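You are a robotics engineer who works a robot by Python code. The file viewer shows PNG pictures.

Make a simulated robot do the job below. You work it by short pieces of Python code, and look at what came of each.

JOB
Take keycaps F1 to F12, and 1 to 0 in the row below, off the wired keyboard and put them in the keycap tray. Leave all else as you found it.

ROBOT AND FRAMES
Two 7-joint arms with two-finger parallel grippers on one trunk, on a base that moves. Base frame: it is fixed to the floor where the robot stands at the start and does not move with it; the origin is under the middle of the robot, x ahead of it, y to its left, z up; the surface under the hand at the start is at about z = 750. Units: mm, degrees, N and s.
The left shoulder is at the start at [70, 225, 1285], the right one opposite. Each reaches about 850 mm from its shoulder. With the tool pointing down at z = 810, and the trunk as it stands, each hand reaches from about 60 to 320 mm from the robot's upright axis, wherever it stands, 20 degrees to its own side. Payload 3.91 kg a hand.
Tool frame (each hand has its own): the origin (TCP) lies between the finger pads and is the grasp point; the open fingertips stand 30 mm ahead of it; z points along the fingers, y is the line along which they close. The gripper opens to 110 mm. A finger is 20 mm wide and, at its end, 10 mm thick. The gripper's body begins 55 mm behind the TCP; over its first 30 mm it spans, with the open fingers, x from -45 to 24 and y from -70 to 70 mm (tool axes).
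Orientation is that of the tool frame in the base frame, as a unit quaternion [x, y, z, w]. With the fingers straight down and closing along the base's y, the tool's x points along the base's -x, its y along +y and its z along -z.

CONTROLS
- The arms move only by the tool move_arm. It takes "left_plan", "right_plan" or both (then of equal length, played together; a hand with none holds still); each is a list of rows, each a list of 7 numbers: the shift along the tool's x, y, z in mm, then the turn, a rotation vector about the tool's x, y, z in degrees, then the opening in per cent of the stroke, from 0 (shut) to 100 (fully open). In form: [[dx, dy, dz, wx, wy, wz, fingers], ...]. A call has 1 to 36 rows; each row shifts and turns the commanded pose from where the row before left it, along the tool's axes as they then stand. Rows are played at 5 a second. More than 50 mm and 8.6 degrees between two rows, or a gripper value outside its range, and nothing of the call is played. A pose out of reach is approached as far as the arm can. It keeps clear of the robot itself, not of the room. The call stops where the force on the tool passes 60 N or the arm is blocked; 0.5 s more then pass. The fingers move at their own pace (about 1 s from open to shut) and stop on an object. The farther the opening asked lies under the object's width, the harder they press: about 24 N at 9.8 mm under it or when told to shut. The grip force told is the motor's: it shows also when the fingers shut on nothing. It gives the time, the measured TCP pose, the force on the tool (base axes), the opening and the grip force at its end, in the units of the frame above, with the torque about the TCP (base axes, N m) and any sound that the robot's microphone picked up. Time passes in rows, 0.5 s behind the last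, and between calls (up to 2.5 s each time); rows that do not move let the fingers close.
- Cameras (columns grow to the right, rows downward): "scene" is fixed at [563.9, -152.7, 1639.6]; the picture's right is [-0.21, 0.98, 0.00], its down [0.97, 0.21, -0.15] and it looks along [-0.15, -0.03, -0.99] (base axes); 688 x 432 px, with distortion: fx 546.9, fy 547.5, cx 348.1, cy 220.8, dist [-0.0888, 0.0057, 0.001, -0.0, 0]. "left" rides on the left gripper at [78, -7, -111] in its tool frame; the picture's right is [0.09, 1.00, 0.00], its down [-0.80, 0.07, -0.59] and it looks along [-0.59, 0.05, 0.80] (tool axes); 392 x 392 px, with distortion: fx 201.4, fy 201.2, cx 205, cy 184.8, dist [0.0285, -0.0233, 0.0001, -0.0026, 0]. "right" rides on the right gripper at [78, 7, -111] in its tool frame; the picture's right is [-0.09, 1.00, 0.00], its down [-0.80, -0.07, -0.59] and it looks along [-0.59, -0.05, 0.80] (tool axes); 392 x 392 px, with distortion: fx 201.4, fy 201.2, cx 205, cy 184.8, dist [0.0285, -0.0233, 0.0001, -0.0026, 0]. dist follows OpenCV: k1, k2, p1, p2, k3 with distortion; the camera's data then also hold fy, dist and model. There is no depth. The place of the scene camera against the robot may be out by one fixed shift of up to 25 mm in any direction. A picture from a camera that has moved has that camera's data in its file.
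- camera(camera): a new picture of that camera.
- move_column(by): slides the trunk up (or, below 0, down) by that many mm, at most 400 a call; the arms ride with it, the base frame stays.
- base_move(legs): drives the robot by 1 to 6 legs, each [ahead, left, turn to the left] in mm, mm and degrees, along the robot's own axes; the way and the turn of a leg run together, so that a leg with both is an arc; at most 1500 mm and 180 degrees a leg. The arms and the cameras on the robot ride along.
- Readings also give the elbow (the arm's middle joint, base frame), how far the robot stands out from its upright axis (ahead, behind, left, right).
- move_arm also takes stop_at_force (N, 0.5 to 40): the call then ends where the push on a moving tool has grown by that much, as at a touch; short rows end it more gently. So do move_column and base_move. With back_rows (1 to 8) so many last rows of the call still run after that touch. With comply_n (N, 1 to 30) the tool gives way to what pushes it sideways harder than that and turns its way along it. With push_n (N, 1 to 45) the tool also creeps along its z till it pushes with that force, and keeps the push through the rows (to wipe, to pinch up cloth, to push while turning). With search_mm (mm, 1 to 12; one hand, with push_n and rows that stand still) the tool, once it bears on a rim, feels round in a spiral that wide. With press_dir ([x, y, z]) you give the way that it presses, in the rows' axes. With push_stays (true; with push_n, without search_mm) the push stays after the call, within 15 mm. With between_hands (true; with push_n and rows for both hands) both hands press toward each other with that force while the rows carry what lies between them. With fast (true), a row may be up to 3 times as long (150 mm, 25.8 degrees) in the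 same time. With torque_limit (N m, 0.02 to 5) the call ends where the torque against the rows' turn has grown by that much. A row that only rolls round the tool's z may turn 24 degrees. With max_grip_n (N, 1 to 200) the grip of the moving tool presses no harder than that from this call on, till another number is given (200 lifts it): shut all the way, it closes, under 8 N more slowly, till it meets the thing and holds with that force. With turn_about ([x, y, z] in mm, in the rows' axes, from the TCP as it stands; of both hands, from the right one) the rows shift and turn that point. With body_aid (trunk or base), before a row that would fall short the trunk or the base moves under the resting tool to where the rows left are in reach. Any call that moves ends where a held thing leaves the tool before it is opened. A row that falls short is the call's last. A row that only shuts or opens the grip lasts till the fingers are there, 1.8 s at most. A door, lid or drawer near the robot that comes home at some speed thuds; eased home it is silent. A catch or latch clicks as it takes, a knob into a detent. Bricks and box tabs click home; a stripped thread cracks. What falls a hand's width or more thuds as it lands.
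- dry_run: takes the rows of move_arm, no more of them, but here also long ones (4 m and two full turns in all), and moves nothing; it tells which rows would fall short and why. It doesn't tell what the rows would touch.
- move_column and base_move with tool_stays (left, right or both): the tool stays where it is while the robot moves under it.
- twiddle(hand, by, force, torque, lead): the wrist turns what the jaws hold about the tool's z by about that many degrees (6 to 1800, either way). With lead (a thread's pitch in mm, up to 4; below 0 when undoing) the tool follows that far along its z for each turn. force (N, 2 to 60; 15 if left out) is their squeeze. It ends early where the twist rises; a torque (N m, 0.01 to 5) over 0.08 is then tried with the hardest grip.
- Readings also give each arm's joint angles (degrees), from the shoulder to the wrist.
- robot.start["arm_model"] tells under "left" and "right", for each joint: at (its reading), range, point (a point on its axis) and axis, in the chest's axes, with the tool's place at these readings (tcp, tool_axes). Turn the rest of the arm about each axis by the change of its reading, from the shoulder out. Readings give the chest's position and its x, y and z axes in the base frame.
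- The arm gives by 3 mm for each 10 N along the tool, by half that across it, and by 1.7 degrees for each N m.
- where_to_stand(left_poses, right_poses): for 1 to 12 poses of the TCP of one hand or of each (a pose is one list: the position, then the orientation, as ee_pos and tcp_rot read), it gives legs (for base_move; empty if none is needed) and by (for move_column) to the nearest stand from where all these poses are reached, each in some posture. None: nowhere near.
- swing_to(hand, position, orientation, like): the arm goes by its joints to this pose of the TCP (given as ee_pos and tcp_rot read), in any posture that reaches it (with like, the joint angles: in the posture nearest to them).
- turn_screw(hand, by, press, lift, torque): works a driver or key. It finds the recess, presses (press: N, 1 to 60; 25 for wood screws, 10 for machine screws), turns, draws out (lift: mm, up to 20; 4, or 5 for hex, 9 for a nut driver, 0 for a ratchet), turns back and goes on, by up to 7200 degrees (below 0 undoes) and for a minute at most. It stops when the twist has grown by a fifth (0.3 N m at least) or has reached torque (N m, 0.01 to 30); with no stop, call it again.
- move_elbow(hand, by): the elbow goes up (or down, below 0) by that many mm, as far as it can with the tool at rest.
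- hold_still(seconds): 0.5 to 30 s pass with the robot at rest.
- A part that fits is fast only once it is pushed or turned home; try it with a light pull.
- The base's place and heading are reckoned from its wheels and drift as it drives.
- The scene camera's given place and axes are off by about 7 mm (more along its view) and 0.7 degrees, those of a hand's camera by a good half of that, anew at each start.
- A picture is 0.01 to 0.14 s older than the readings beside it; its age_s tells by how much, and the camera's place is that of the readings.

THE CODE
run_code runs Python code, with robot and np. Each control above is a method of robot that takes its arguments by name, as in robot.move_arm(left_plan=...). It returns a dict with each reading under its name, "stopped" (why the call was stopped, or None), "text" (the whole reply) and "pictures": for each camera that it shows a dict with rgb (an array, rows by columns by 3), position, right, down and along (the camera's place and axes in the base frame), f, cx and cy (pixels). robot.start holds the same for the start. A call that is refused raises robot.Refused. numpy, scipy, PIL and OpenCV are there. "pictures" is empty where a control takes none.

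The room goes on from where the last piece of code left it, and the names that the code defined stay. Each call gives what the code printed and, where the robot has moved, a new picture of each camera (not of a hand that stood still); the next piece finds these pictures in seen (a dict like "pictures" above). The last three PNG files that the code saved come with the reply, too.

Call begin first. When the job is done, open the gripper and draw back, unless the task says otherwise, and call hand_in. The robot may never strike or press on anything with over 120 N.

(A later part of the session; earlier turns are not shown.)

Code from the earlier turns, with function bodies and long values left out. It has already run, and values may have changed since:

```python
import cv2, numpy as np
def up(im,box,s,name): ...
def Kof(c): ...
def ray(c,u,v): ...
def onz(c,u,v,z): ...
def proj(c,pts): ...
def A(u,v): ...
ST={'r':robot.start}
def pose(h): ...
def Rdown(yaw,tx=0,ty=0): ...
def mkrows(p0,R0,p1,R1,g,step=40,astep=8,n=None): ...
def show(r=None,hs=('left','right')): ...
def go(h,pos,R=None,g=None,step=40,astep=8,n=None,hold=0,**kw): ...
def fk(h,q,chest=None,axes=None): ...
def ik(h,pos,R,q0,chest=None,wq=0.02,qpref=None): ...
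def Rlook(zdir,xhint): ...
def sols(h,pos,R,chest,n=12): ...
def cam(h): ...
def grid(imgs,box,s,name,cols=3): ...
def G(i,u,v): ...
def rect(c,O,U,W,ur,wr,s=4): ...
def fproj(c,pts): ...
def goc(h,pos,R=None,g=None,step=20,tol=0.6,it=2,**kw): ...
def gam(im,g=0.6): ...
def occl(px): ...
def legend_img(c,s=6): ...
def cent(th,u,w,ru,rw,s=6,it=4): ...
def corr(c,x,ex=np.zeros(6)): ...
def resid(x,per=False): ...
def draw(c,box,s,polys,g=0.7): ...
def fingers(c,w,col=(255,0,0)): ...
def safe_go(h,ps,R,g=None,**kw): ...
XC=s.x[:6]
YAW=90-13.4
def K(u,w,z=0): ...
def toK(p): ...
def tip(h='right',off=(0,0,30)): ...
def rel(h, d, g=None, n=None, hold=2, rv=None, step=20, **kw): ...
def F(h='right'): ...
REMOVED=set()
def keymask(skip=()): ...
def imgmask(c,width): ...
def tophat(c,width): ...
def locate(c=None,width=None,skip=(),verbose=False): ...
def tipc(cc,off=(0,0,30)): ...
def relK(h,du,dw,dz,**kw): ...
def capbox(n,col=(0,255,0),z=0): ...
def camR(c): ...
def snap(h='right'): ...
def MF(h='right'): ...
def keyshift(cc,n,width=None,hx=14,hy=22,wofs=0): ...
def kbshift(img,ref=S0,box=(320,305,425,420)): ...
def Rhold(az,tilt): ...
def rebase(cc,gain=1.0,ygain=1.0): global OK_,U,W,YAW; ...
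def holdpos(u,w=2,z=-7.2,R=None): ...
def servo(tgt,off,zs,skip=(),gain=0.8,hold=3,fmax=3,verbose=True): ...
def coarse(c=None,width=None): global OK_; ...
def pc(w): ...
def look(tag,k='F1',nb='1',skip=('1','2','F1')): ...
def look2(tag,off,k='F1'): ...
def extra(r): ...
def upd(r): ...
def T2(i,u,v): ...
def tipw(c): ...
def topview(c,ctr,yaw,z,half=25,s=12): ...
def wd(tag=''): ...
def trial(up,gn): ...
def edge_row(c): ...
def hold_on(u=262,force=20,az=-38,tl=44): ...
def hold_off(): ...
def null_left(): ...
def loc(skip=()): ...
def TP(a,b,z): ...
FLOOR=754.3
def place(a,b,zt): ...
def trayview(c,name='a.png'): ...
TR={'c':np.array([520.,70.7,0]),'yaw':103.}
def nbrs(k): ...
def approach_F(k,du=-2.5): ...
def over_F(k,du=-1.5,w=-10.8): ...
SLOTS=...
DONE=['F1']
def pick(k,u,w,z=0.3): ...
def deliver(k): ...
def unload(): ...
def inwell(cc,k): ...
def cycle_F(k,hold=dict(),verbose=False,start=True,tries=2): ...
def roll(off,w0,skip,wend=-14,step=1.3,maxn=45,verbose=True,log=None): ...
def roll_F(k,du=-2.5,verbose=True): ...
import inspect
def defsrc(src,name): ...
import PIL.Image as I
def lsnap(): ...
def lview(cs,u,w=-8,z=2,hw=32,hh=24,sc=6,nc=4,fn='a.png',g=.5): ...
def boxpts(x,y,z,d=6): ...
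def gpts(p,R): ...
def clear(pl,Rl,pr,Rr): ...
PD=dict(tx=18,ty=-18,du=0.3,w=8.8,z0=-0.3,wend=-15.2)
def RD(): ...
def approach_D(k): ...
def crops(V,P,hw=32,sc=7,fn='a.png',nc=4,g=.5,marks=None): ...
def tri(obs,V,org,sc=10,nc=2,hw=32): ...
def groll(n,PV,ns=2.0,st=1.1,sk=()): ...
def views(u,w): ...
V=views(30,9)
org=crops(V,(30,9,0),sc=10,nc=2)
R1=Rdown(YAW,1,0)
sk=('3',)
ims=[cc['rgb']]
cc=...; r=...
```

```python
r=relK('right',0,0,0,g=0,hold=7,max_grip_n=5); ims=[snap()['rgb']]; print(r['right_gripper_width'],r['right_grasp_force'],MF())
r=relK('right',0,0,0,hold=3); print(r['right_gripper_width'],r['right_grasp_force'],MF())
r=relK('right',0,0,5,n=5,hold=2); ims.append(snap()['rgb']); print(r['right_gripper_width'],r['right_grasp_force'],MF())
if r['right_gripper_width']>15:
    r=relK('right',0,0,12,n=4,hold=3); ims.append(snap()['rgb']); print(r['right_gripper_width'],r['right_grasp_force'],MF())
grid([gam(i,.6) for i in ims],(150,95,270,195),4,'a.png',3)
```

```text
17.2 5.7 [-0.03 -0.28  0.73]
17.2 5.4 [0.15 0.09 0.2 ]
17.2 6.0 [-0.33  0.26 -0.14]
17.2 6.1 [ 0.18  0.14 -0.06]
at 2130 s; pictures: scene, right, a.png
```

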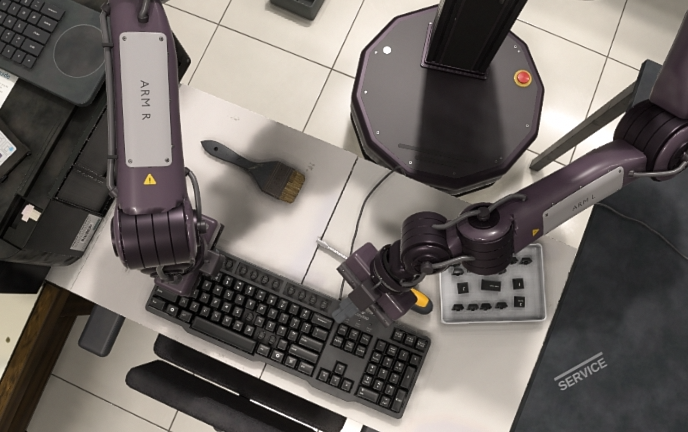

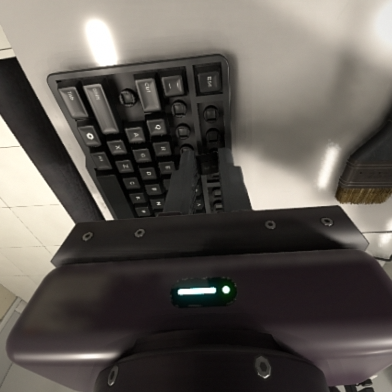

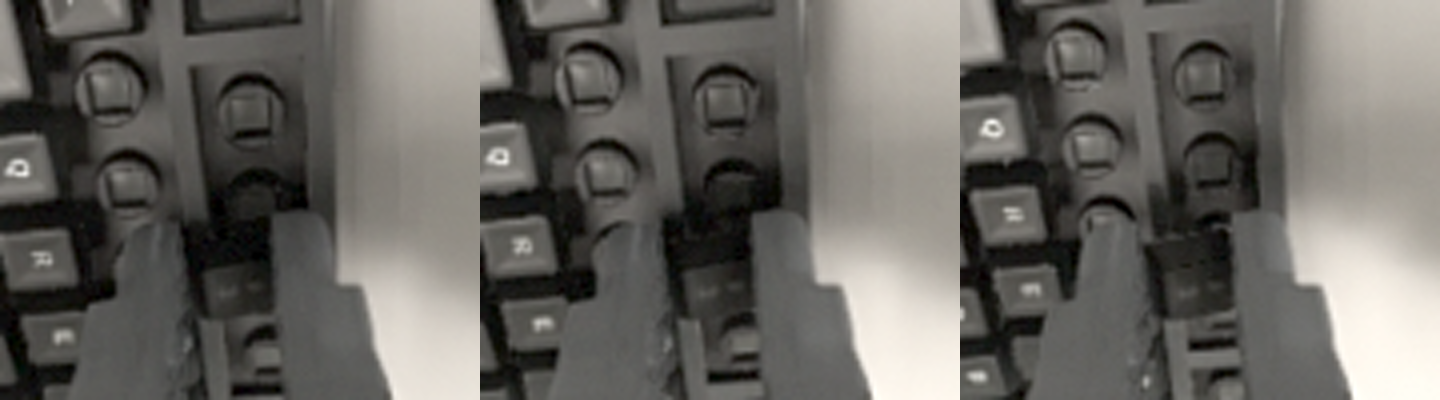

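```python
relK('right',0,0,45,n=4,hold=0); hold_off()
go('right',[545,-110,865],Rdown(90,6),step=30,hold=0)
r=go('right',TP(40,0,850),Rdown(103,6),step=30,hold=2); print(r['right_gripper_width'])
print(TR,FLOOR)
```

```text
17.2
{'c': array([520. ,  70.7,   0. ]), 'yaw': 103.0} 754.3
at 2143 s; pictures: scene, right, left
```

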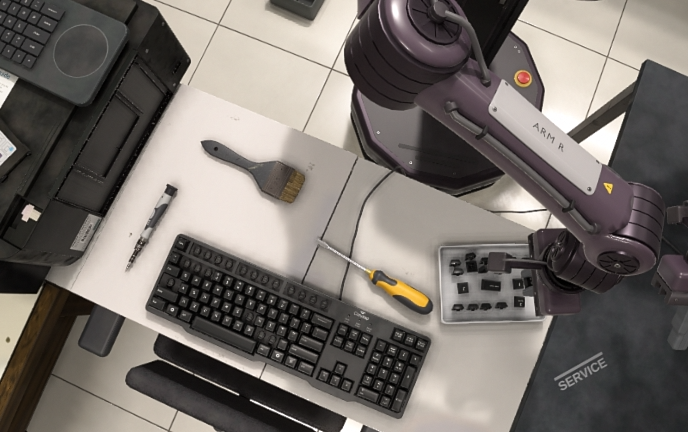

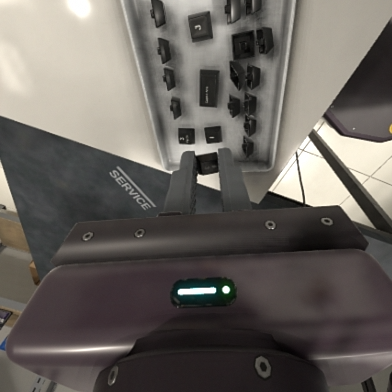

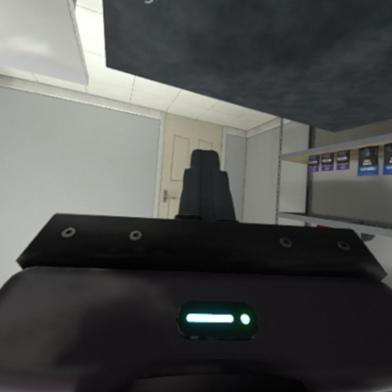

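```python
def traymap(c,z=FLOOR+3,fn='a.png',slots=()):
    t=np.radians(TR['yaw']); A=np.array([np.cos(t),np.sin(t),0]); B=np.array([np.sin(t),-np.cos(t),0])
    im=rect(c,TR['c']+[0,0,z],A,B,(-95,95),(-70,70),6).copy()
    for a in range(-80,81,20):
        for b in range(-60,61,20): cv2.drawMarker(im,((a+95)*6,(b+70)*6),(255,0,0),cv2.MARKER_CROSS,10,1)
        cv2.putText(im,str(a),((a+95)*6-10,20),0,.5,(255,0,0))
    for b in range(-60,61,20): cv2.putText(im,str(b),(2,(b+70)*6),0,.5,(255,0,0))
    for a,b,_ in slots: cv2.rectangle(im,(int((a-9+95)*6),int((b-5+70)*6)),(int((a+9+95)*6),int((b+5+70)*6)),(0,160,0),1)
    I.fromarray(im).save(fn)
go('right',TP(75,0,850),Rdown(103,0,8),step=30,hold=2)
traymap(corr(snap(),XC),slots=SLOTS[14:])
```

```text
>> ["right hand out of reach, approached as far as the arm can: row 2 (row 2: the arm can't take that pose from this posture; short by 18.0 mm and 5.0 degrees)"]
at 2144 s; pictures: scene, right, a.png
```

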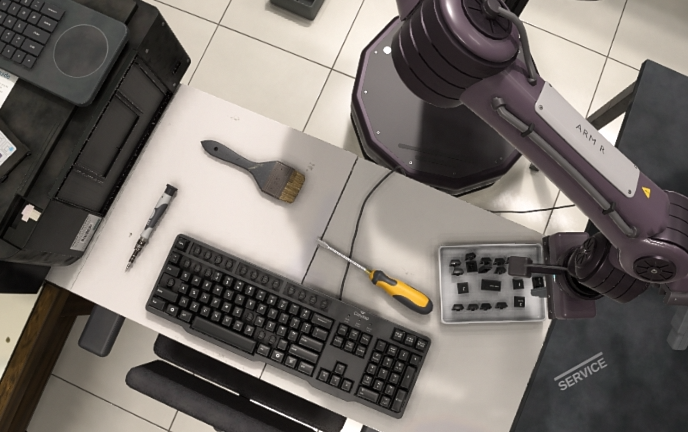

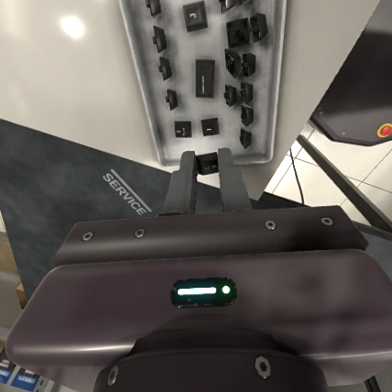

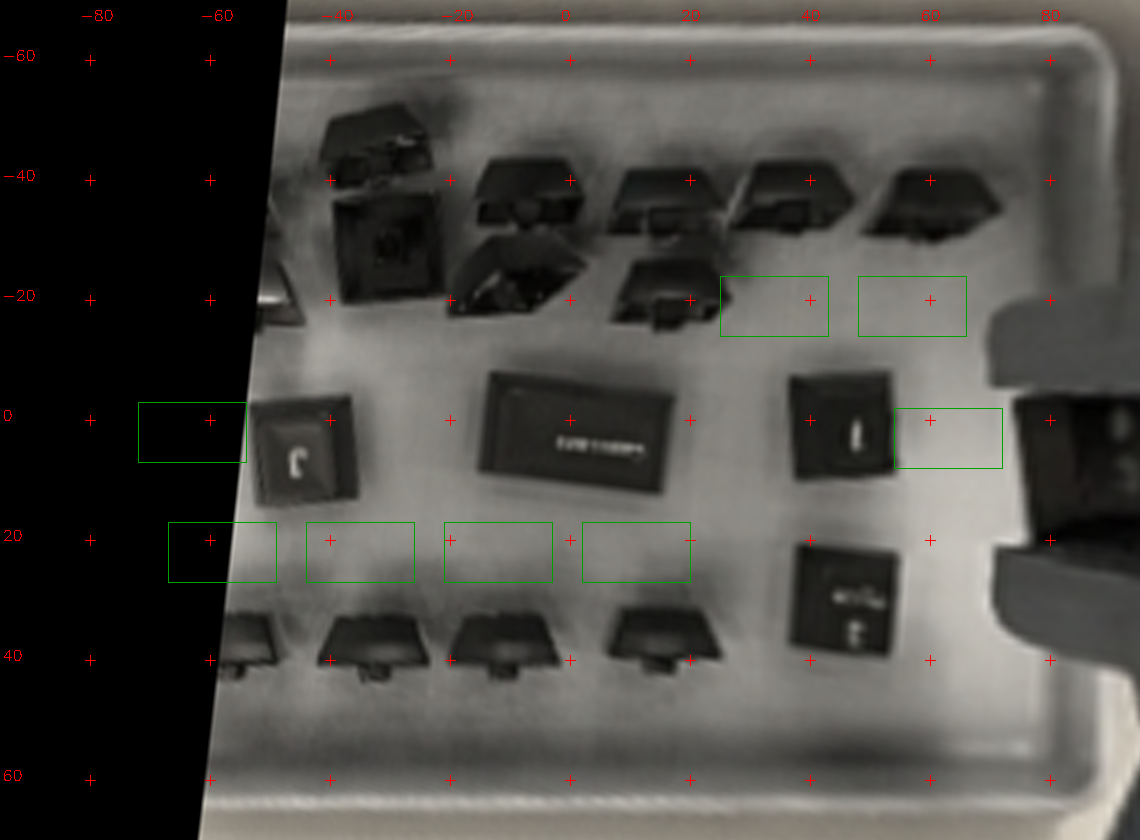

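```python
Rp=Rdown(103,6,-8); p0,R0=pose('right')
print(robot.dry_run(right_plan=mkrows(p0,R0,TP(64,16,FLOOR+11)-Rp.apply([0,0,30]),Rp,0,30,8,None))['text'][:200])
go('right',TP(64,16,805)-Rp.apply([0,0,30]),Rp,step=20,hold=1)
r=go('right',TP(64,16,FLOOR+24)-Rp.apply([0,0,30]),Rp,step=10,hold=2); print(r['right_gripper_width'],MF())
c=corr(snap(),XC); traymap(c,z=FLOOR+3); p=c['tcp'][0]+c['tcp'][1].apply([0,0,30]); print(p-TP(64,16,FLOOR))
```

```text
every row is in reach
17.2 [ 0.09 -0.11 -0.25]
[ 0.45  0.09 23.92]
at 2146 s; pictures: scene, right, a.png
```

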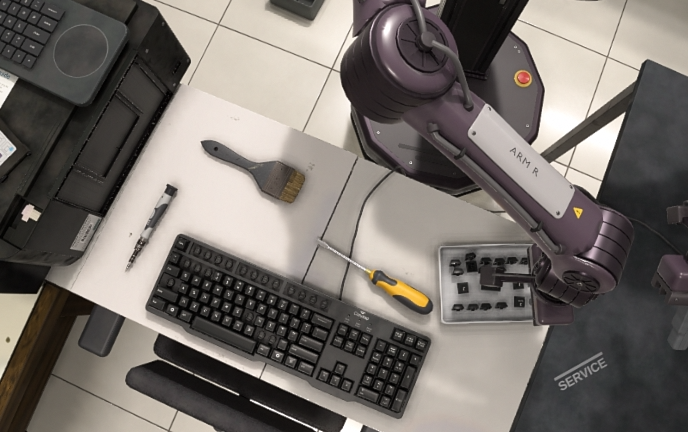

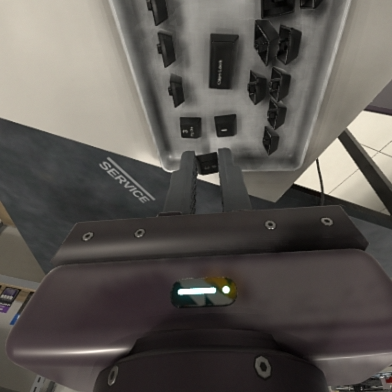

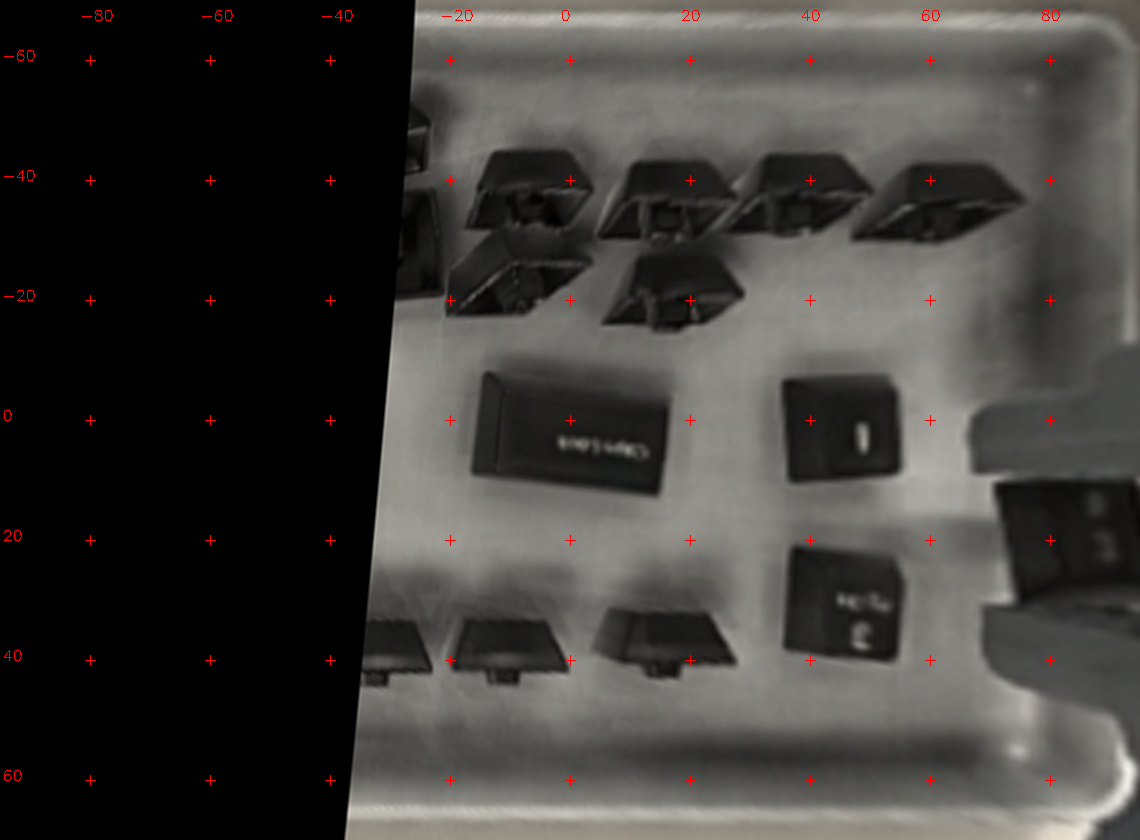

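```python
r=rel('right',TP(1,0,0)-TP(0,0,0)+[0,0,-10],step=2.5,hold=2); print(MF())
r=rel('right',[0,0,0],g=pc(23),hold=3,max_grip_n=200)
rel('right',[0,0,16],n=4,hold=0); r=rel('right',[0,0,40],n=2,hold=1)
traymap(corr(snap(),XC)); DONE.append('3'); REMOVED.add('3')
SLOTS[14:]=[(65,16,1),(38,-19,1),(60,-18,1),(-58,23,1),(-35,23,1),(-12,23,1),(13,23,1),(-66,3,1)]
go('right',[560,-130,870],Rdown(88,8),step=40,hold=0); print(len(DONE),len(SLOTS))
```

```text
[-0.34 -0.5   0.16]
15 22
at 2153 s; pictures: scene, right, a.png
```

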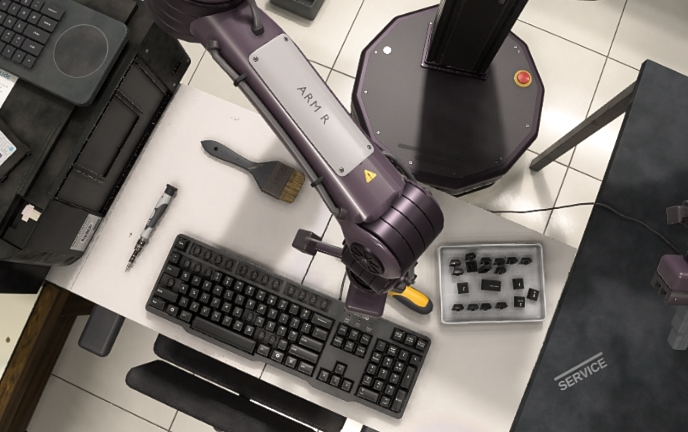

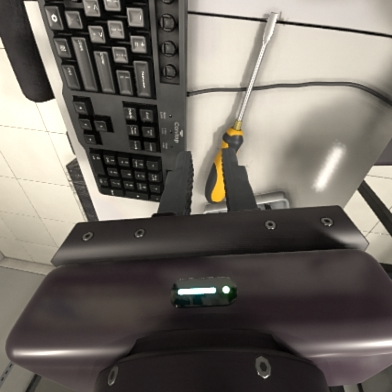

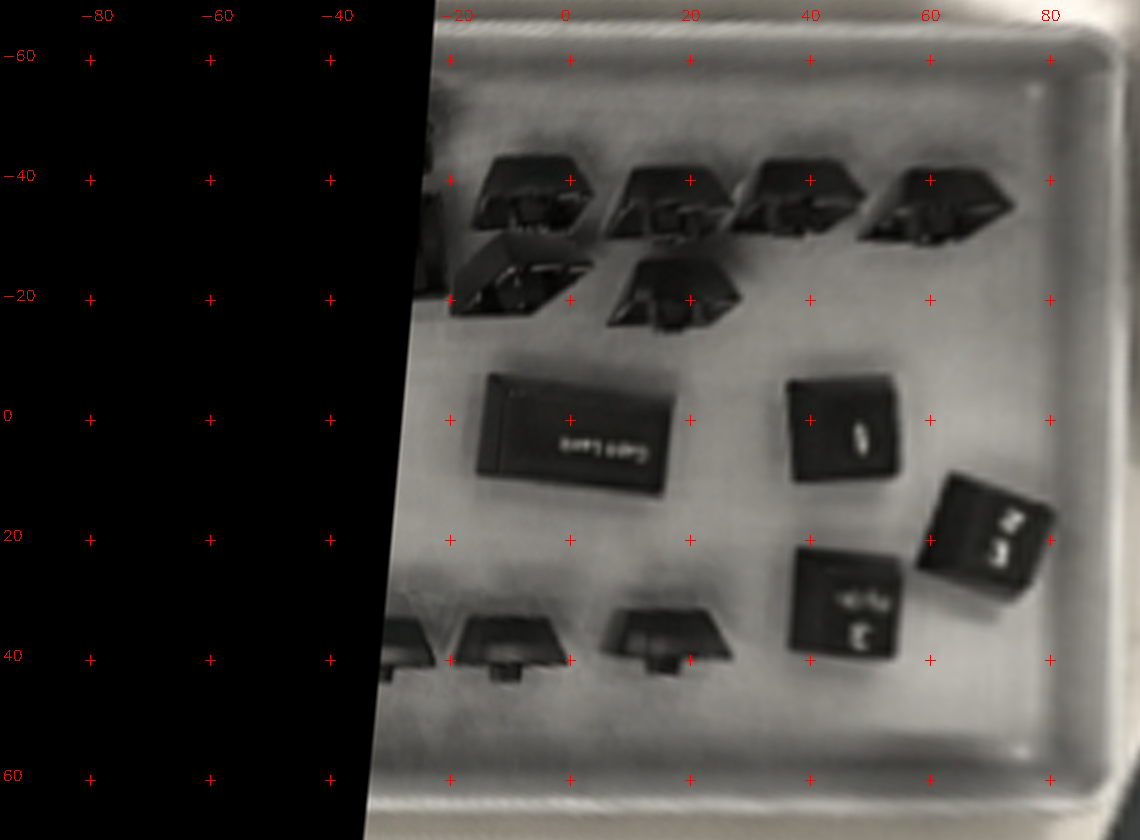

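```python
PD.update(wl=6.2)
stage_D('4')
```

```text
hold [255.68  -2.7   -6.42] [ 3.9  -5.82 21.09]
left [-0.63  0.93 17.32]
above [-0.12  8.62  5.72] 14
down [-0.14  9.11 -0.77] [ 0.03 -0.05  0.15]
   >> ['heard: pop']
4 end [  1.02 -15.36   7.67] [-1.14  0.72  4.42] ['heard: pop']
0 [51.77  7.38 -0.57] [-0.34  0.25 -0.01] 18.0 [ 0.03 -0.26] []
1 [51.52  7.06 -0.29] [-0.16  1.83 -0.27] 17.8 [ 0.08 -0.34] []
2 [51.6   6.72 -0.44] [0.72 2.71 0.02] 17.5 [0.58 0.07] []
3 [51.86  4.49 -0.67] [0.11 1.06 1.  ] 15.3 [-0.16 -0.72] ['heard: pop']
4 [51.89  4.67 -0.8 ] [-0.16  0.63  1.09] 15.4 [ 0.02 -0.87] []
5 [51.55  3.41  0.19] [-0.36  1.52  1.22] 14.7 [ 0.74 -0.65] []
6 [52.17  2.68  1.06] [-0.48  2.    1.15] 14.6 [ 0.25 -0.74] []
7 [51.93  2.1   1.94] [-0.28  2.04  1.12] 14.6 [0.79 0.2 ] []
8 [51.98  0.1   3.7 ] [-0.92  2.39  2.25] 14.3 [ 0.24 -0.28] []
19 [ 52.01 -12.39   7.66] [-1.78  0.31  3.74] 14.8 [ 0.31 -1.43] []
20 [ 52.51 -13.46   7.96] [-1.17  0.43  2.47] 15.4 [-0.21 -0.96] []
21 [ 52.23 -14.66   7.61] [-1.09  0.4   3.75] 15.4 [ 0.64 -0.49] []
22 [ 52.12 -15.36   7.67] [-1.14  0.72  4.42] 15.7 [ 0.49 -1.24] []
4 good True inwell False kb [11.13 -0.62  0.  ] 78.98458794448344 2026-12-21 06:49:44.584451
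at 2206 s; pictures: scene, right, left, b.png
```

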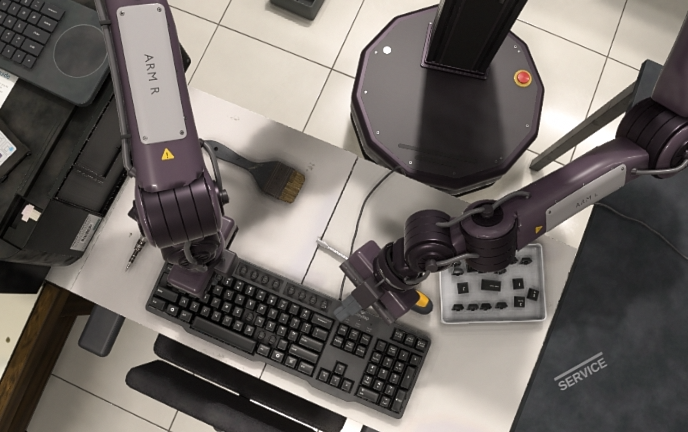

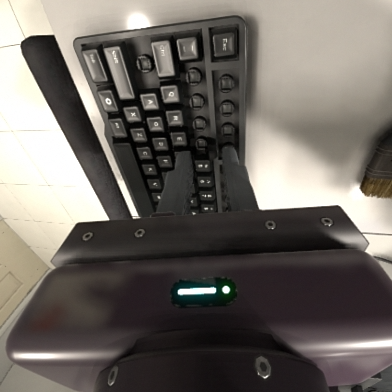

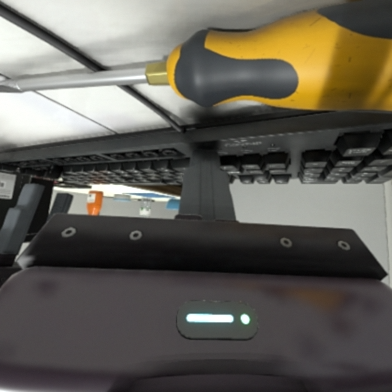

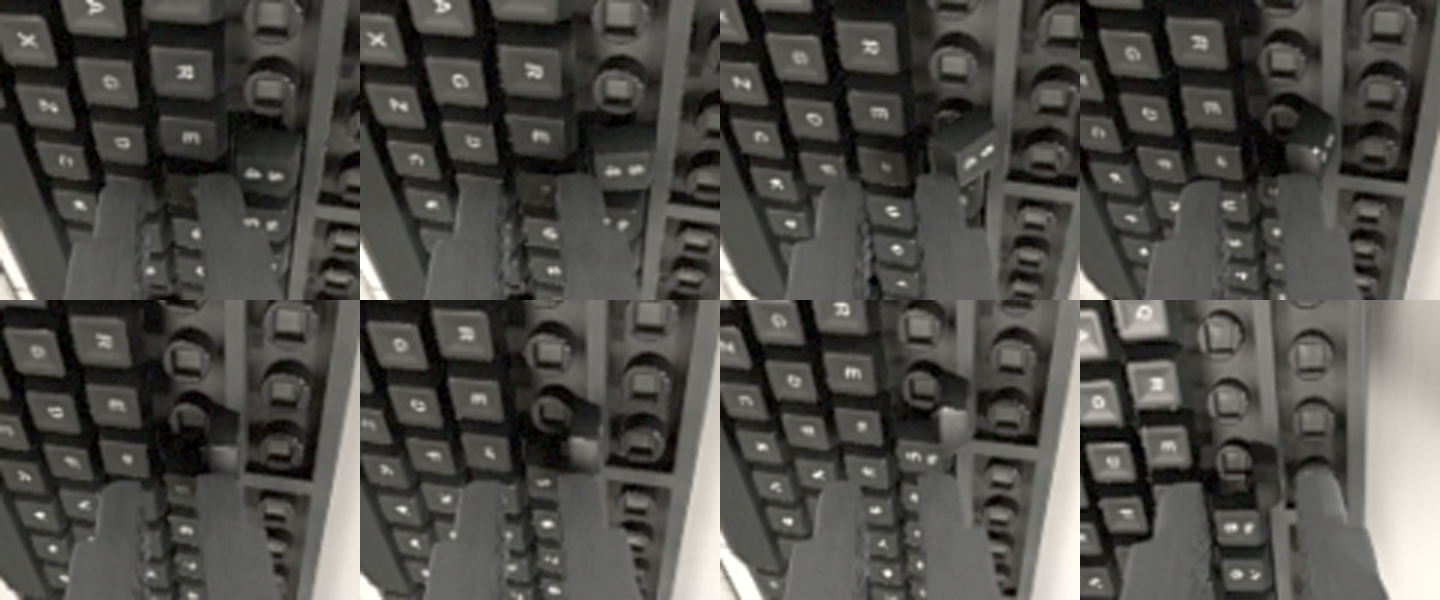

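```python
if finish_D('4'): stage_D('5')
```

```text
4 picked at [ 0.12 -0.11  1.25] width 10.2 10.2 gf 4.5
placed at 38 -19 w 10.2 F [ 0.33 -0.22  0.14]
hold [255.2   -1.57  -6.96] [ 5.17 -1.26 18.6 ]
left [ 0.1   0.48 17.44]
above [0.83 9.07 4.  ] 13
down [1.02 7.81 0.48] [ 0.05 -0.21 -0.1 ]
   >> ['heard: pop']
5 end [ -0.93 -15.16   7.66] [-1.17  0.52  5.22] ['heard: pop']
0 [71.34  7.97  0.03] [ 0.04 -0.62 -0.27] 18.8 [-0.28  0.46] []
1 [70.44  7.52 -0.15] [ 0.16 -0.03  0.27] 18.3 [-1.98  0.32] []
2 [70.49  5.97 -0.88] [0.68 0.78 0.24] 16.6 [-1.52  0.31] ['heard: pop']
3 [70.2   5.39 -1.24] [-0.21  0.55  0.94] 15.9 [-0.66  0.55] []
4 [70.17  4.52 -0.48] [0.03 0.36 0.35] 15.4 [-0.61  0.45] []
5 [69.97  3.85  0.13] [-0.13  0.61  0.72] 15.1 [-0.64  0.58] []
6 [70.59  3.48  0.08] [-0.52  1.67  1.25] 14.7 [-1.08  0.26] []
7 [70.25  2.74  0.93] [-0.51  1.7   1.1 ] 14.5 [-0.33  0.65] []
8 [69.88  1.51  1.97] [0.08 2.28 1.18] 14.1 [-0.96  0.27] []
20 [ 69.52 -12.79   7.9 ] [-0.3   0.27  4.41] 15.2 [-2.    0.45] []
21 [ 68.85 -14.45   7.77] [0.52 0.28 1.66] 15.5 [-0.48  1.26] []
22 [ 69.13 -14.65   7.62] [-1.07  0.53  3.57] 15.4 [-0.76  1.29] []
23 [ 69.22 -15.16   7.66] [-1.17  0.52  5.22] 15.6 [-1.51  0.11] []
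5 is in its well
above [0.04 9.36 4.83] 13
down [-0.13  9.17 -0.21] [-0.26  0.25  0.56]
   >> ['heard: click']
5 end [  0.2  -15.46   8.2 ] [0.   0.54 4.07] ['heard: click']
0 [69.97  8.25 -0.77] [-0.17 -0.31  0.08] 18.8 [-0.09 -0.16] []
1 [70.18  7.5  -0.37] [-0.31  0.83  0.67] 18.2 [-0.37  0.12] []
2 [69.93  6.51  0.07] [ 0.24 -0.18  0.56] 17.5 [0.4  0.25] []
3 [70.77  5.26 -0.11] [-0.29  0.32  0.48] 16.2 [-0.92 -0.3 ] []
4 [70.63  3.92  0.05] [0.17 0.59 0.59] 15.1 [0.01 0.09] ['heard: click']
5 [70.3   3.03  0.51] [-0.11  1.15  0.84] 14.6 [-0.92  0.2 ] []
6 [70.01  2.22  1.25] [-0.35  1.58  1.17] 14.3 [0.32 0.03] []
7 [70.02  1.92  1.31] [-0.26  1.69  1.31] 14.1 [0.24 0.03] []
8 [70.57  1.15  2.6 ] [-0.36  1.9   1.19] 14.3 [-1.06  0.24] []
18 [ 70.35 -12.52   7.83] [-0.19  0.38  3.02] 15.0 [-0.84 -0.18] []
19 [ 70.37 -13.76   8.03] [0.05 0.18 3.  ] 15.5 [-0.59  0.26] []
20 [ 70.45 -13.76   7.93] [-0.53  1.57  4.  ] 15.4 [-0.47  0.19] []
21 [ 70.35 -15.46   8.2 ] [0.   0.54 4.07] 16.2 [-0.43  0.77] []
5 is in its well
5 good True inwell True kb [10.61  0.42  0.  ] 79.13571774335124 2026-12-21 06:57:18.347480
at 2314 s; pictures: scene, right, a.png, b.png
```

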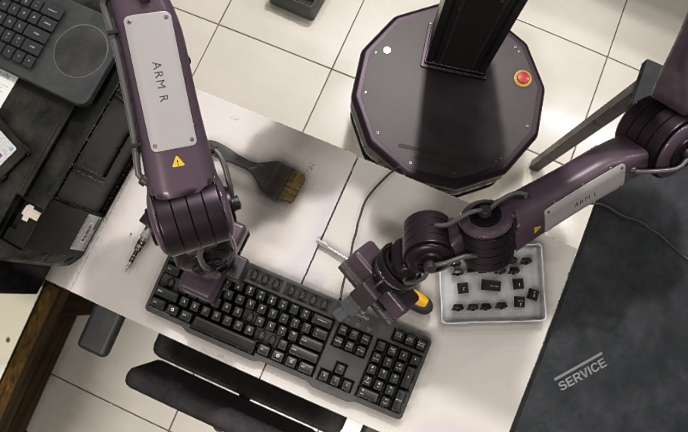

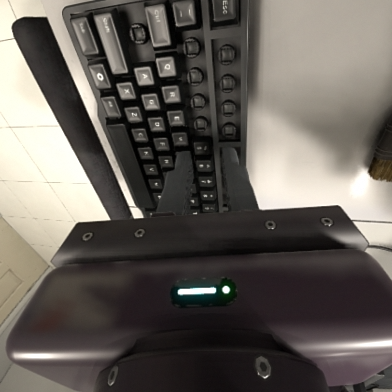

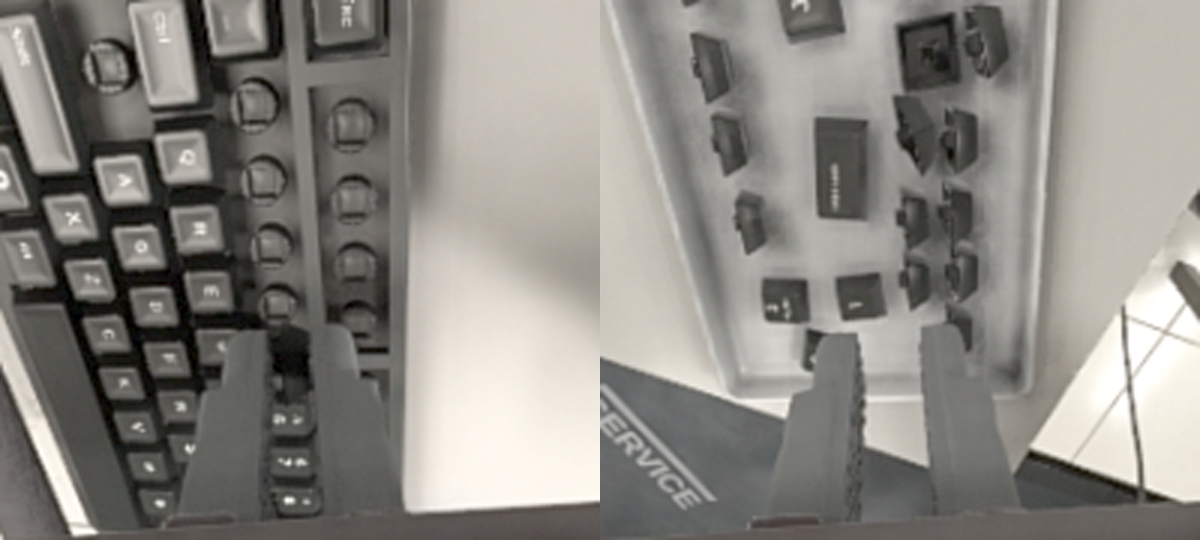

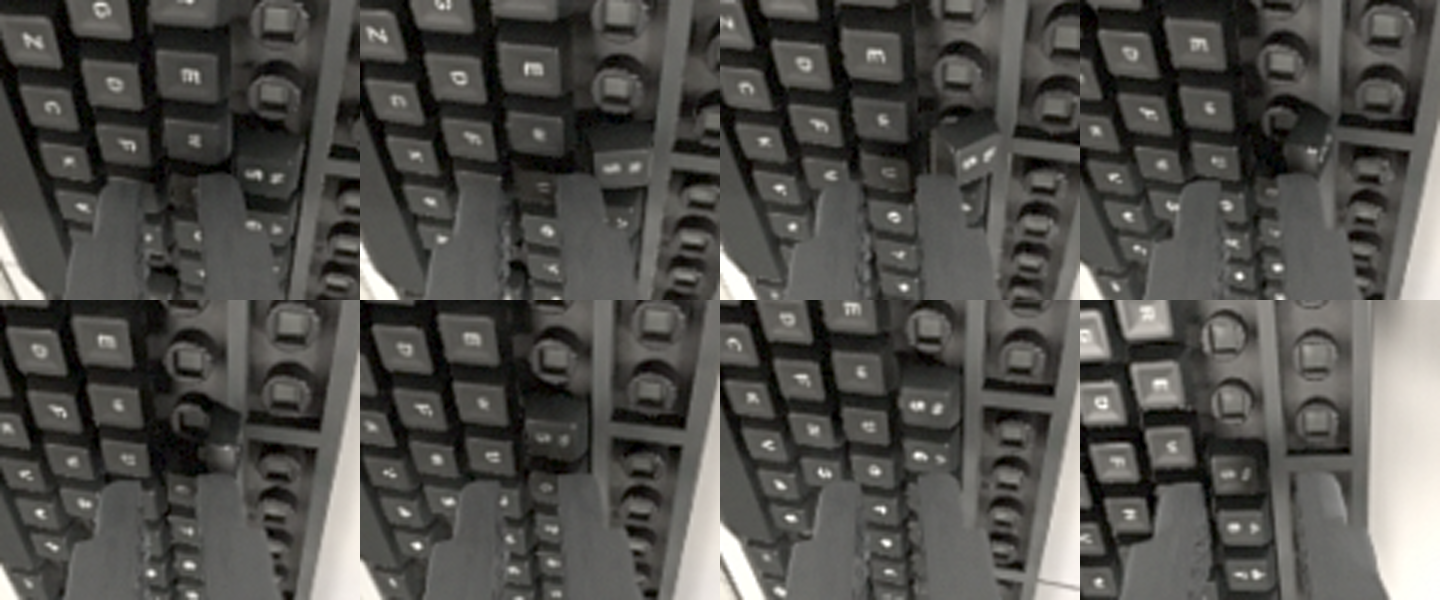

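```python
defsrc(inspect.getsource(roll).replace("np.clip(0.6*(zt-t[2]),-0.6,0.5)","np.clip(0.7*(zt-t[2])+(0.3 if t[1]-w0<PD['wl'] else 0),-0.6,0.9)"),'roll')
PD.update(wl=6.8,sl=0.6,z0=-0.7)
stage_D('5',start=False)
```

```text
above [0.16 8.3  4.49] 13
down [-0.59  9.66  0.31] [-0.12  0.22  0.07]
5 end [  0.34 -15.45   7.76] [1.14 0.62 3.81] []
0 [68.77  9.13 -0.84] [-0.16 -0.05  0.82] 19.6 [0.12 0.07] []
1 [68.75  9.27 -0.69] [-0.06  0.04  0.52] 19.8 [ 0.15 -0.02] []
2 [69.28  7.74 -0.7 ] [ 0.04 -0.27  0.35] 18.3 [-0.5  -0.83] []
3 [69.94  6.5  -0.87] [-0.45 -0.33  0.68] 17.1 [-0.05 -0.01] []
4 [70.01  5.76 -0.29] [0.02 0.97 0.34] 16.6 [-0.25 -1.13] []
5 [69.32  4.72  0.52] [-0.01  0.11  0.37] 16.0 [ 0.16 -0.06] []
6 [69.26  4.06  1.25] [0.3  0.22 0.85] 15.8 [-0.25  0.46] []
7 [69.26  4.17  1.2 ] [0.53 0.85 0.61] 15.9 [-0.07  0.4 ] []
8 [69.32  4.13  1.18] [-0.05  0.49  0.53] 15.8 [-0.09  0.38] []
22 [ 70.66 -13.72   7.86] [-1.12  0.8   2.88] 15.4 [ 0.17 -1.02] []
23 [ 70.54 -14.59   7.88] [ 1.8  -0.01  2.32] 15.6 [-0.91 -0.94] []
24 [ 70.48 -15.07   7.87] [1.86 0.44 3.08] 15.8 [-0.29 -0.39] []
25 [ 70.49 -15.45   7.76] [1.14 0.62 3.81] 15.8 [-0.34  0.04] []
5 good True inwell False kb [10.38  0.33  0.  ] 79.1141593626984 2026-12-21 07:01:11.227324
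at 2350 s; pictures: scene, b.png
```

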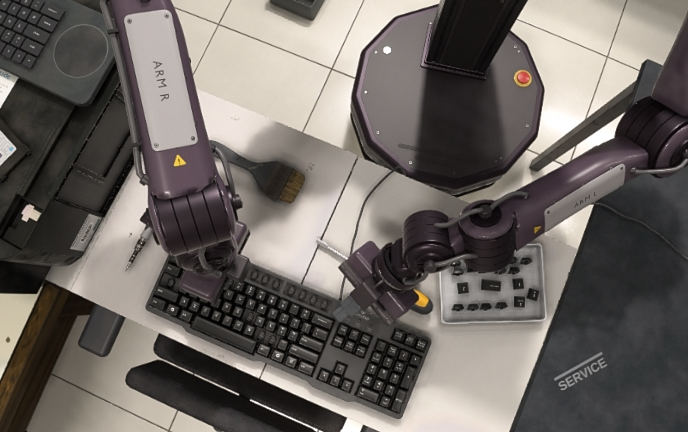

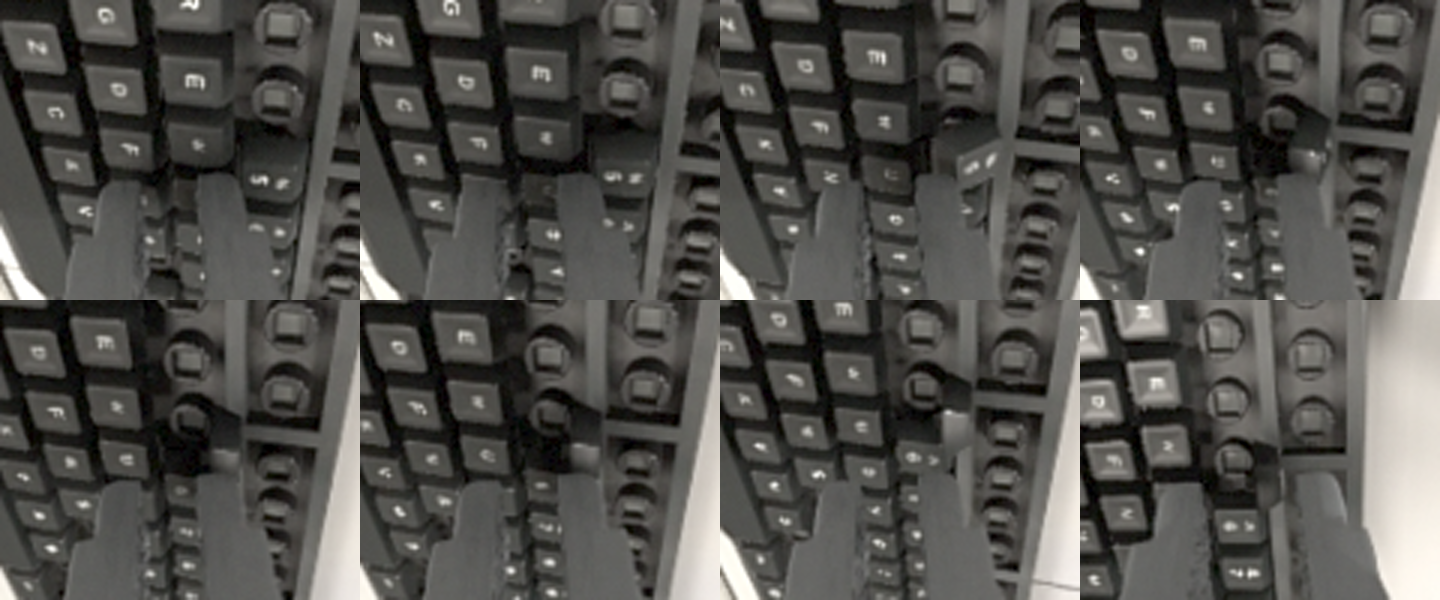

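```python
SLOTS[16]=(58,-18,1); PD.update(z0=-0.5)
if finish_D('5'): stage_D('6')
```

```text
5 picked at [0.22 0.39 2.1 ] width 10.1 10.1 gf 5.2
placed at 58 -18 w 10.1 F [-0.12  0.27 -0.29]
hold [255.38  -0.51  -7.06] [ 3.92 -2.44 18.59]
left [ 0.19  0.85 17.51]
above [-0.26  9.09  4.71] 13
down [ 0.03  9.9  -1.03] [-0.35 -0.82  0.15]
   >> ['heard: pop']
6 end [  0.85 -15.46   8.18] [-0.57  0.31  3.56] ['heard: pop']
0 [89.24  8.69 -0.31] [-0.92  0.52  0.83] 19.4 [0.43 0.8 ] []
1 [89.82  7.45 -1.08] [-0.88  0.01  0.81] 17.9 [-0.  -0.5] []
2 [89.88  7.16 -0.55] [-0.44  1.03 -0.47] 17.8 [0.05 0.05] []
3 [89.93  6.83 -0.57] [-1.41  2.02  0.89] 17.5 [0.34 0.28] []
4 [89.91  5.26  0.04] [-0.49  0.47  0.32] 16.3 [-0.18 -0.17] ['heard: pop']
5 [90.02  4.01  1.04] [0.05 0.52 0.89] 15.7 [0.15 0.17] []
6 [90.06  3.66  0.7 ] [0.33 0.83 1.11] 15.2 [-0.13 -0.2 ] []
7 [89.43  1.92  2.54] [-0.91  0.83  0.67] 14.8 [0.04 0.86] []
8 [89.55  1.7   2.23] [0.4  1.28 1.3 ] 14.5 [0.21 1.02] []
20 [ 89.99 -12.62   7.73] [0.29 0.89 3.64] 15.0 [0.19 0.41] []
21 [ 90.13 -14.93   8.07] [-0.8   0.44  4.54] 15.9 [-0.53  1.11] []
22 [ 89.97 -14.42   8.14] [0.25 0.42 3.42] 15.8 [-0.32  1.34] []
23 [ 90.05 -15.46   8.18] [-0.57  0.31  3.56] 16.2 [-0.38  1.22] []
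6 is in its well
above [-0.44  8.92  3.84] 14
down [-0.42  9.09 -0.26] [0.17 0.11 0.6 ]
   >> ['heard: click']
6 end [ -0.78 -15.1    7.9 ] [-0.84  0.46  3.7 ] ['heard: click']
0 [88.32  7.88 -0.69] [-0.35 -0.6   0.6 ] 18.5 [ 0.74 -0.17] []
1 [89.73  7.01  0.34] [ 0.42 -0.08 -0.06] 18.0 [0.64 0.6 ] []
2 [89.51  6.43  0.21] [0.55 0.02 0.39] 17.4 [0.4  0.47] []
3 [88.94  5.55 -0.  ] [0.39 0.05 0.07] 16.6 [0.61 0.07] []
4 [88.94  4.8   0.7 ] [0.38 0.53 0.34] 16.2 [0.22 0.7 ] []
5 [88.95  4.24  0.36] [0.31 0.58 0.48] 15.5 [0.63 0.1 ] []
6 [88.87  2.83  1.33] [-0.15  0.53  0.64] 14.8 [0.33 0.76] []
7 [88.06  2.69  1.21] [0.58 0.95 0.36] 14.6 [0.34 1.3 ] ['heard: click']
8 [88.15  1.09  2.26] [-0.02  1.75  1.57] 14.0 [ 0.41 -0.27] []
19 [ 88.21 -12.83   7.6 ] [-0.23  0.22  3.51] 14.9 [0.6  0.22] []
20 [ 88.32 -13.7    7.71] [0.07 0.38 2.95] 15.2 [0.37 0.87] []
21 [ 88.38 -15.     7.84] [-1.34  0.79  4.85] 15.7 [0.45 1.09] []
22 [ 88.42 -15.1    7.9 ] [-0.84  0.46  3.7 ] 15.8 [0.42 1.08] []
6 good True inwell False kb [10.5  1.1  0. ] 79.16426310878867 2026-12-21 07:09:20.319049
at 2457 s; pictures: scene, right, a.png, b.png
```

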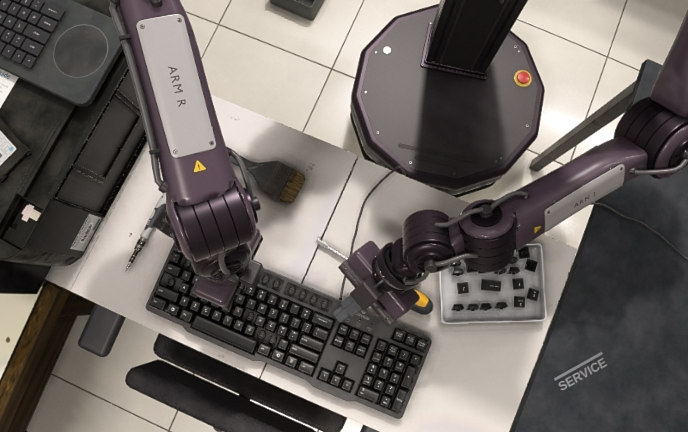

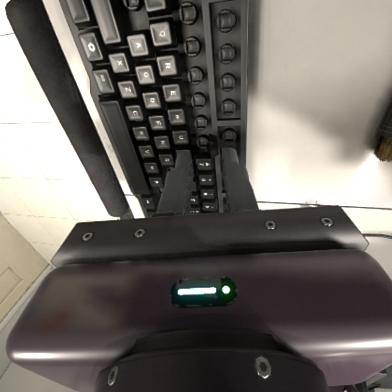

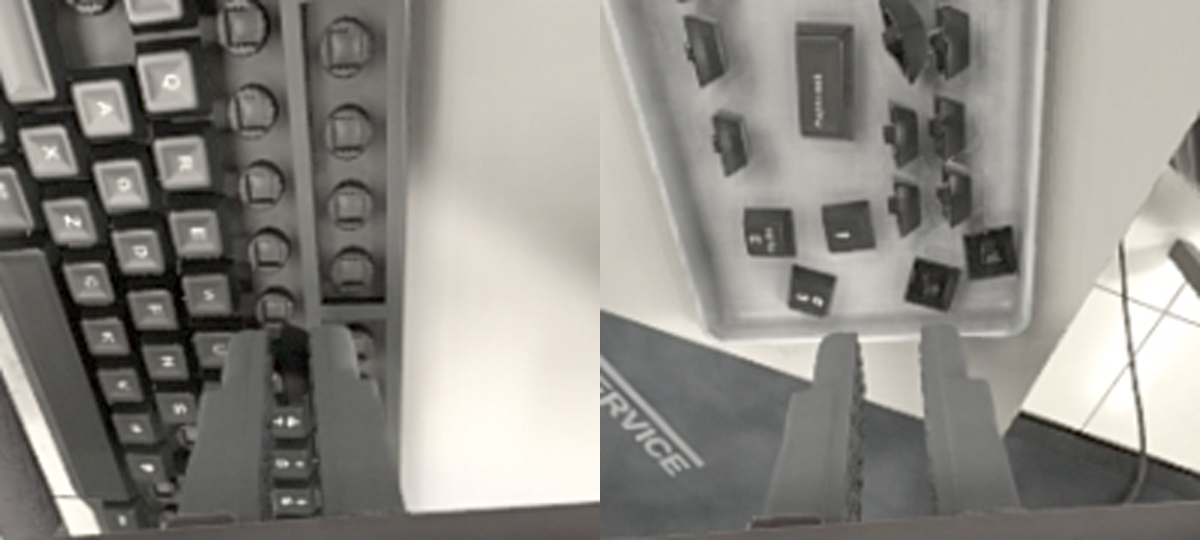

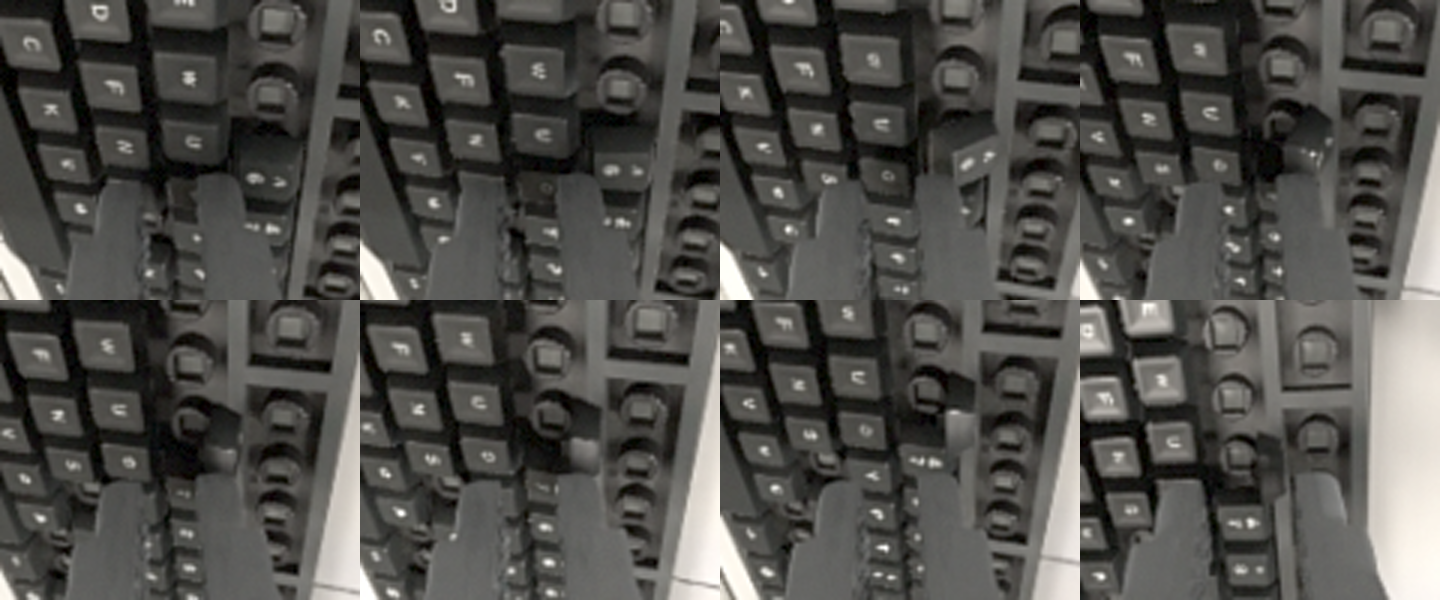

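```python
PD.update(wend=-15.2)
if finish_D('6'): stage_D('7',hold=dict(u=262,az=-38))
```

```text
6 picked at [-0.23  0.42  1.61] width 10.5 10.5 gf 5.8
placed at -58 23 w 10.4 F [ 0.49  0.15 -0.67]
hold [262.95  -2.24  -6.26] [ 2.03 -1.62 19.07]
left [ 0.83 -0.45 19.08]
above [-0.21  8.57  5.05] 12
down [-0.68  8.05 -0.75] [-0.5   0.01  0.11]
   >> ['heard: pop']
7 end [ -0.41 -16.03   7.05] [-0.01  0.23  1.24] ['heard: pop']
0 [107.68   8.08  -0.72] [-0.87  0.38  0.5 ] 18.6 [-0.02  0.56] []
1 [108.19   7.05  -0.54] [-1.03  1.55 -0.48] 17.7 [-0.08  0.9 ] []
2 [108.21   6.77  -0.37] [-1.43  2.97  0.38] 17.5 [-0.02  1.38] []
3 [108.23   6.76  -0.38] [-2.11  2.73  0.21] 17.5 [0.07 1.37] []
4 [109.08   4.65  -0.38] [0.01 0.73 0.94] 15.6 [0.88 1.36] ['heard: pop']
5 [108.86   3.57   0.77] [-0.15  0.85  0.63] 15.2 [0.32 0.62] []
6 [108.67   3.     1.65] [-0.24  1.15  0.57] 15.1 [ 0.39 -0.63] []
7 [108.25   1.72   2.52] [-0.03  0.8   1.16] 14.6 [0.87 1.  ] []
8 [108.37   1.72   2.4 ] [-0.37  1.    1.18] 14.6 [0.86 1.02] []
18 [109.33 -11.66   7.54] [0.66 0.95 5.81] 14.6 [-0.88  0.6 ] []
19 [109.4  -12.48   7.92] [0.78 0.65 4.7 ] 15.1 [0.56 0.85] []
20 [109.17 -13.67   8.23] [0.67 0.36 2.82] 15.7 [-0.29  0.38] []
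21 [107.84 -16.03   7.05] [-0.01  0.23  1.24] 15.4 [-0.48  0.44] []
7 is in its well
above [-0.15  9.09  4.48] 13
down [0.21 8.39 0.23] [-0.22  0.12 -0.03]
7 end [  0.23 -15.12   7.96] [-0.65  0.34  3.05] []
0 [107.67   8.    -0.12] [ 0.12 -0.    0.71] 18.8 [ 0.11 -0.04] []
1 [107.78   6.98  -0.69] [ 0.21 -0.51 -0.08] 17.6 [-0.14  0.31] []
2 [108.45   5.68  -0.56] [0.6  0.39 0.46] 16.4 [-0.86  0.65] []
3 [108.41   4.77  -0.  ] [-0.28  0.31  0.46] 15.8 [0.63 0.27] []
4 [108.2    3.89   1.86] [0.26 0.86 0.23] 16.0 [-0.24  0.67] []
5 [108.11   3.19   1.76] [0.01 0.83 0.39] 15.4 [0.13 0.4 ] []
6 [108.8    2.29   2.62] [-0.41  1.07  1.09] 15.1 [0.26 0.59] []
7 [108.45   1.48   2.68] [-0.86  1.61  1.51] 14.6 [0.35 0.82] []
8 [108.29   0.44   3.35] [-0.06  2.16  2.01] 14.3 [0.8  1.06] []
19 [108.34 -14.4    8.09] [-0.99  0.28  2.19] 15.8 [-0.84  1.19] []
20 [108.29 -14.69   7.95] [-1.08  0.35  3.57] 15.7 [-0.1  -0.11] []
21 [108.33 -14.78   7.91] [-0.87  0.22  4.  ] 15.7 [-0.14 -0.06] []
22 [108.48 -15.12   7.96] [-0.65  0.34  3.05] 15.9 [-0.04  0.04] []
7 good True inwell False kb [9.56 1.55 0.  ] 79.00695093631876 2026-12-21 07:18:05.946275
at 2563 s; pictures: scene, right, left, a.png, b.png
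```

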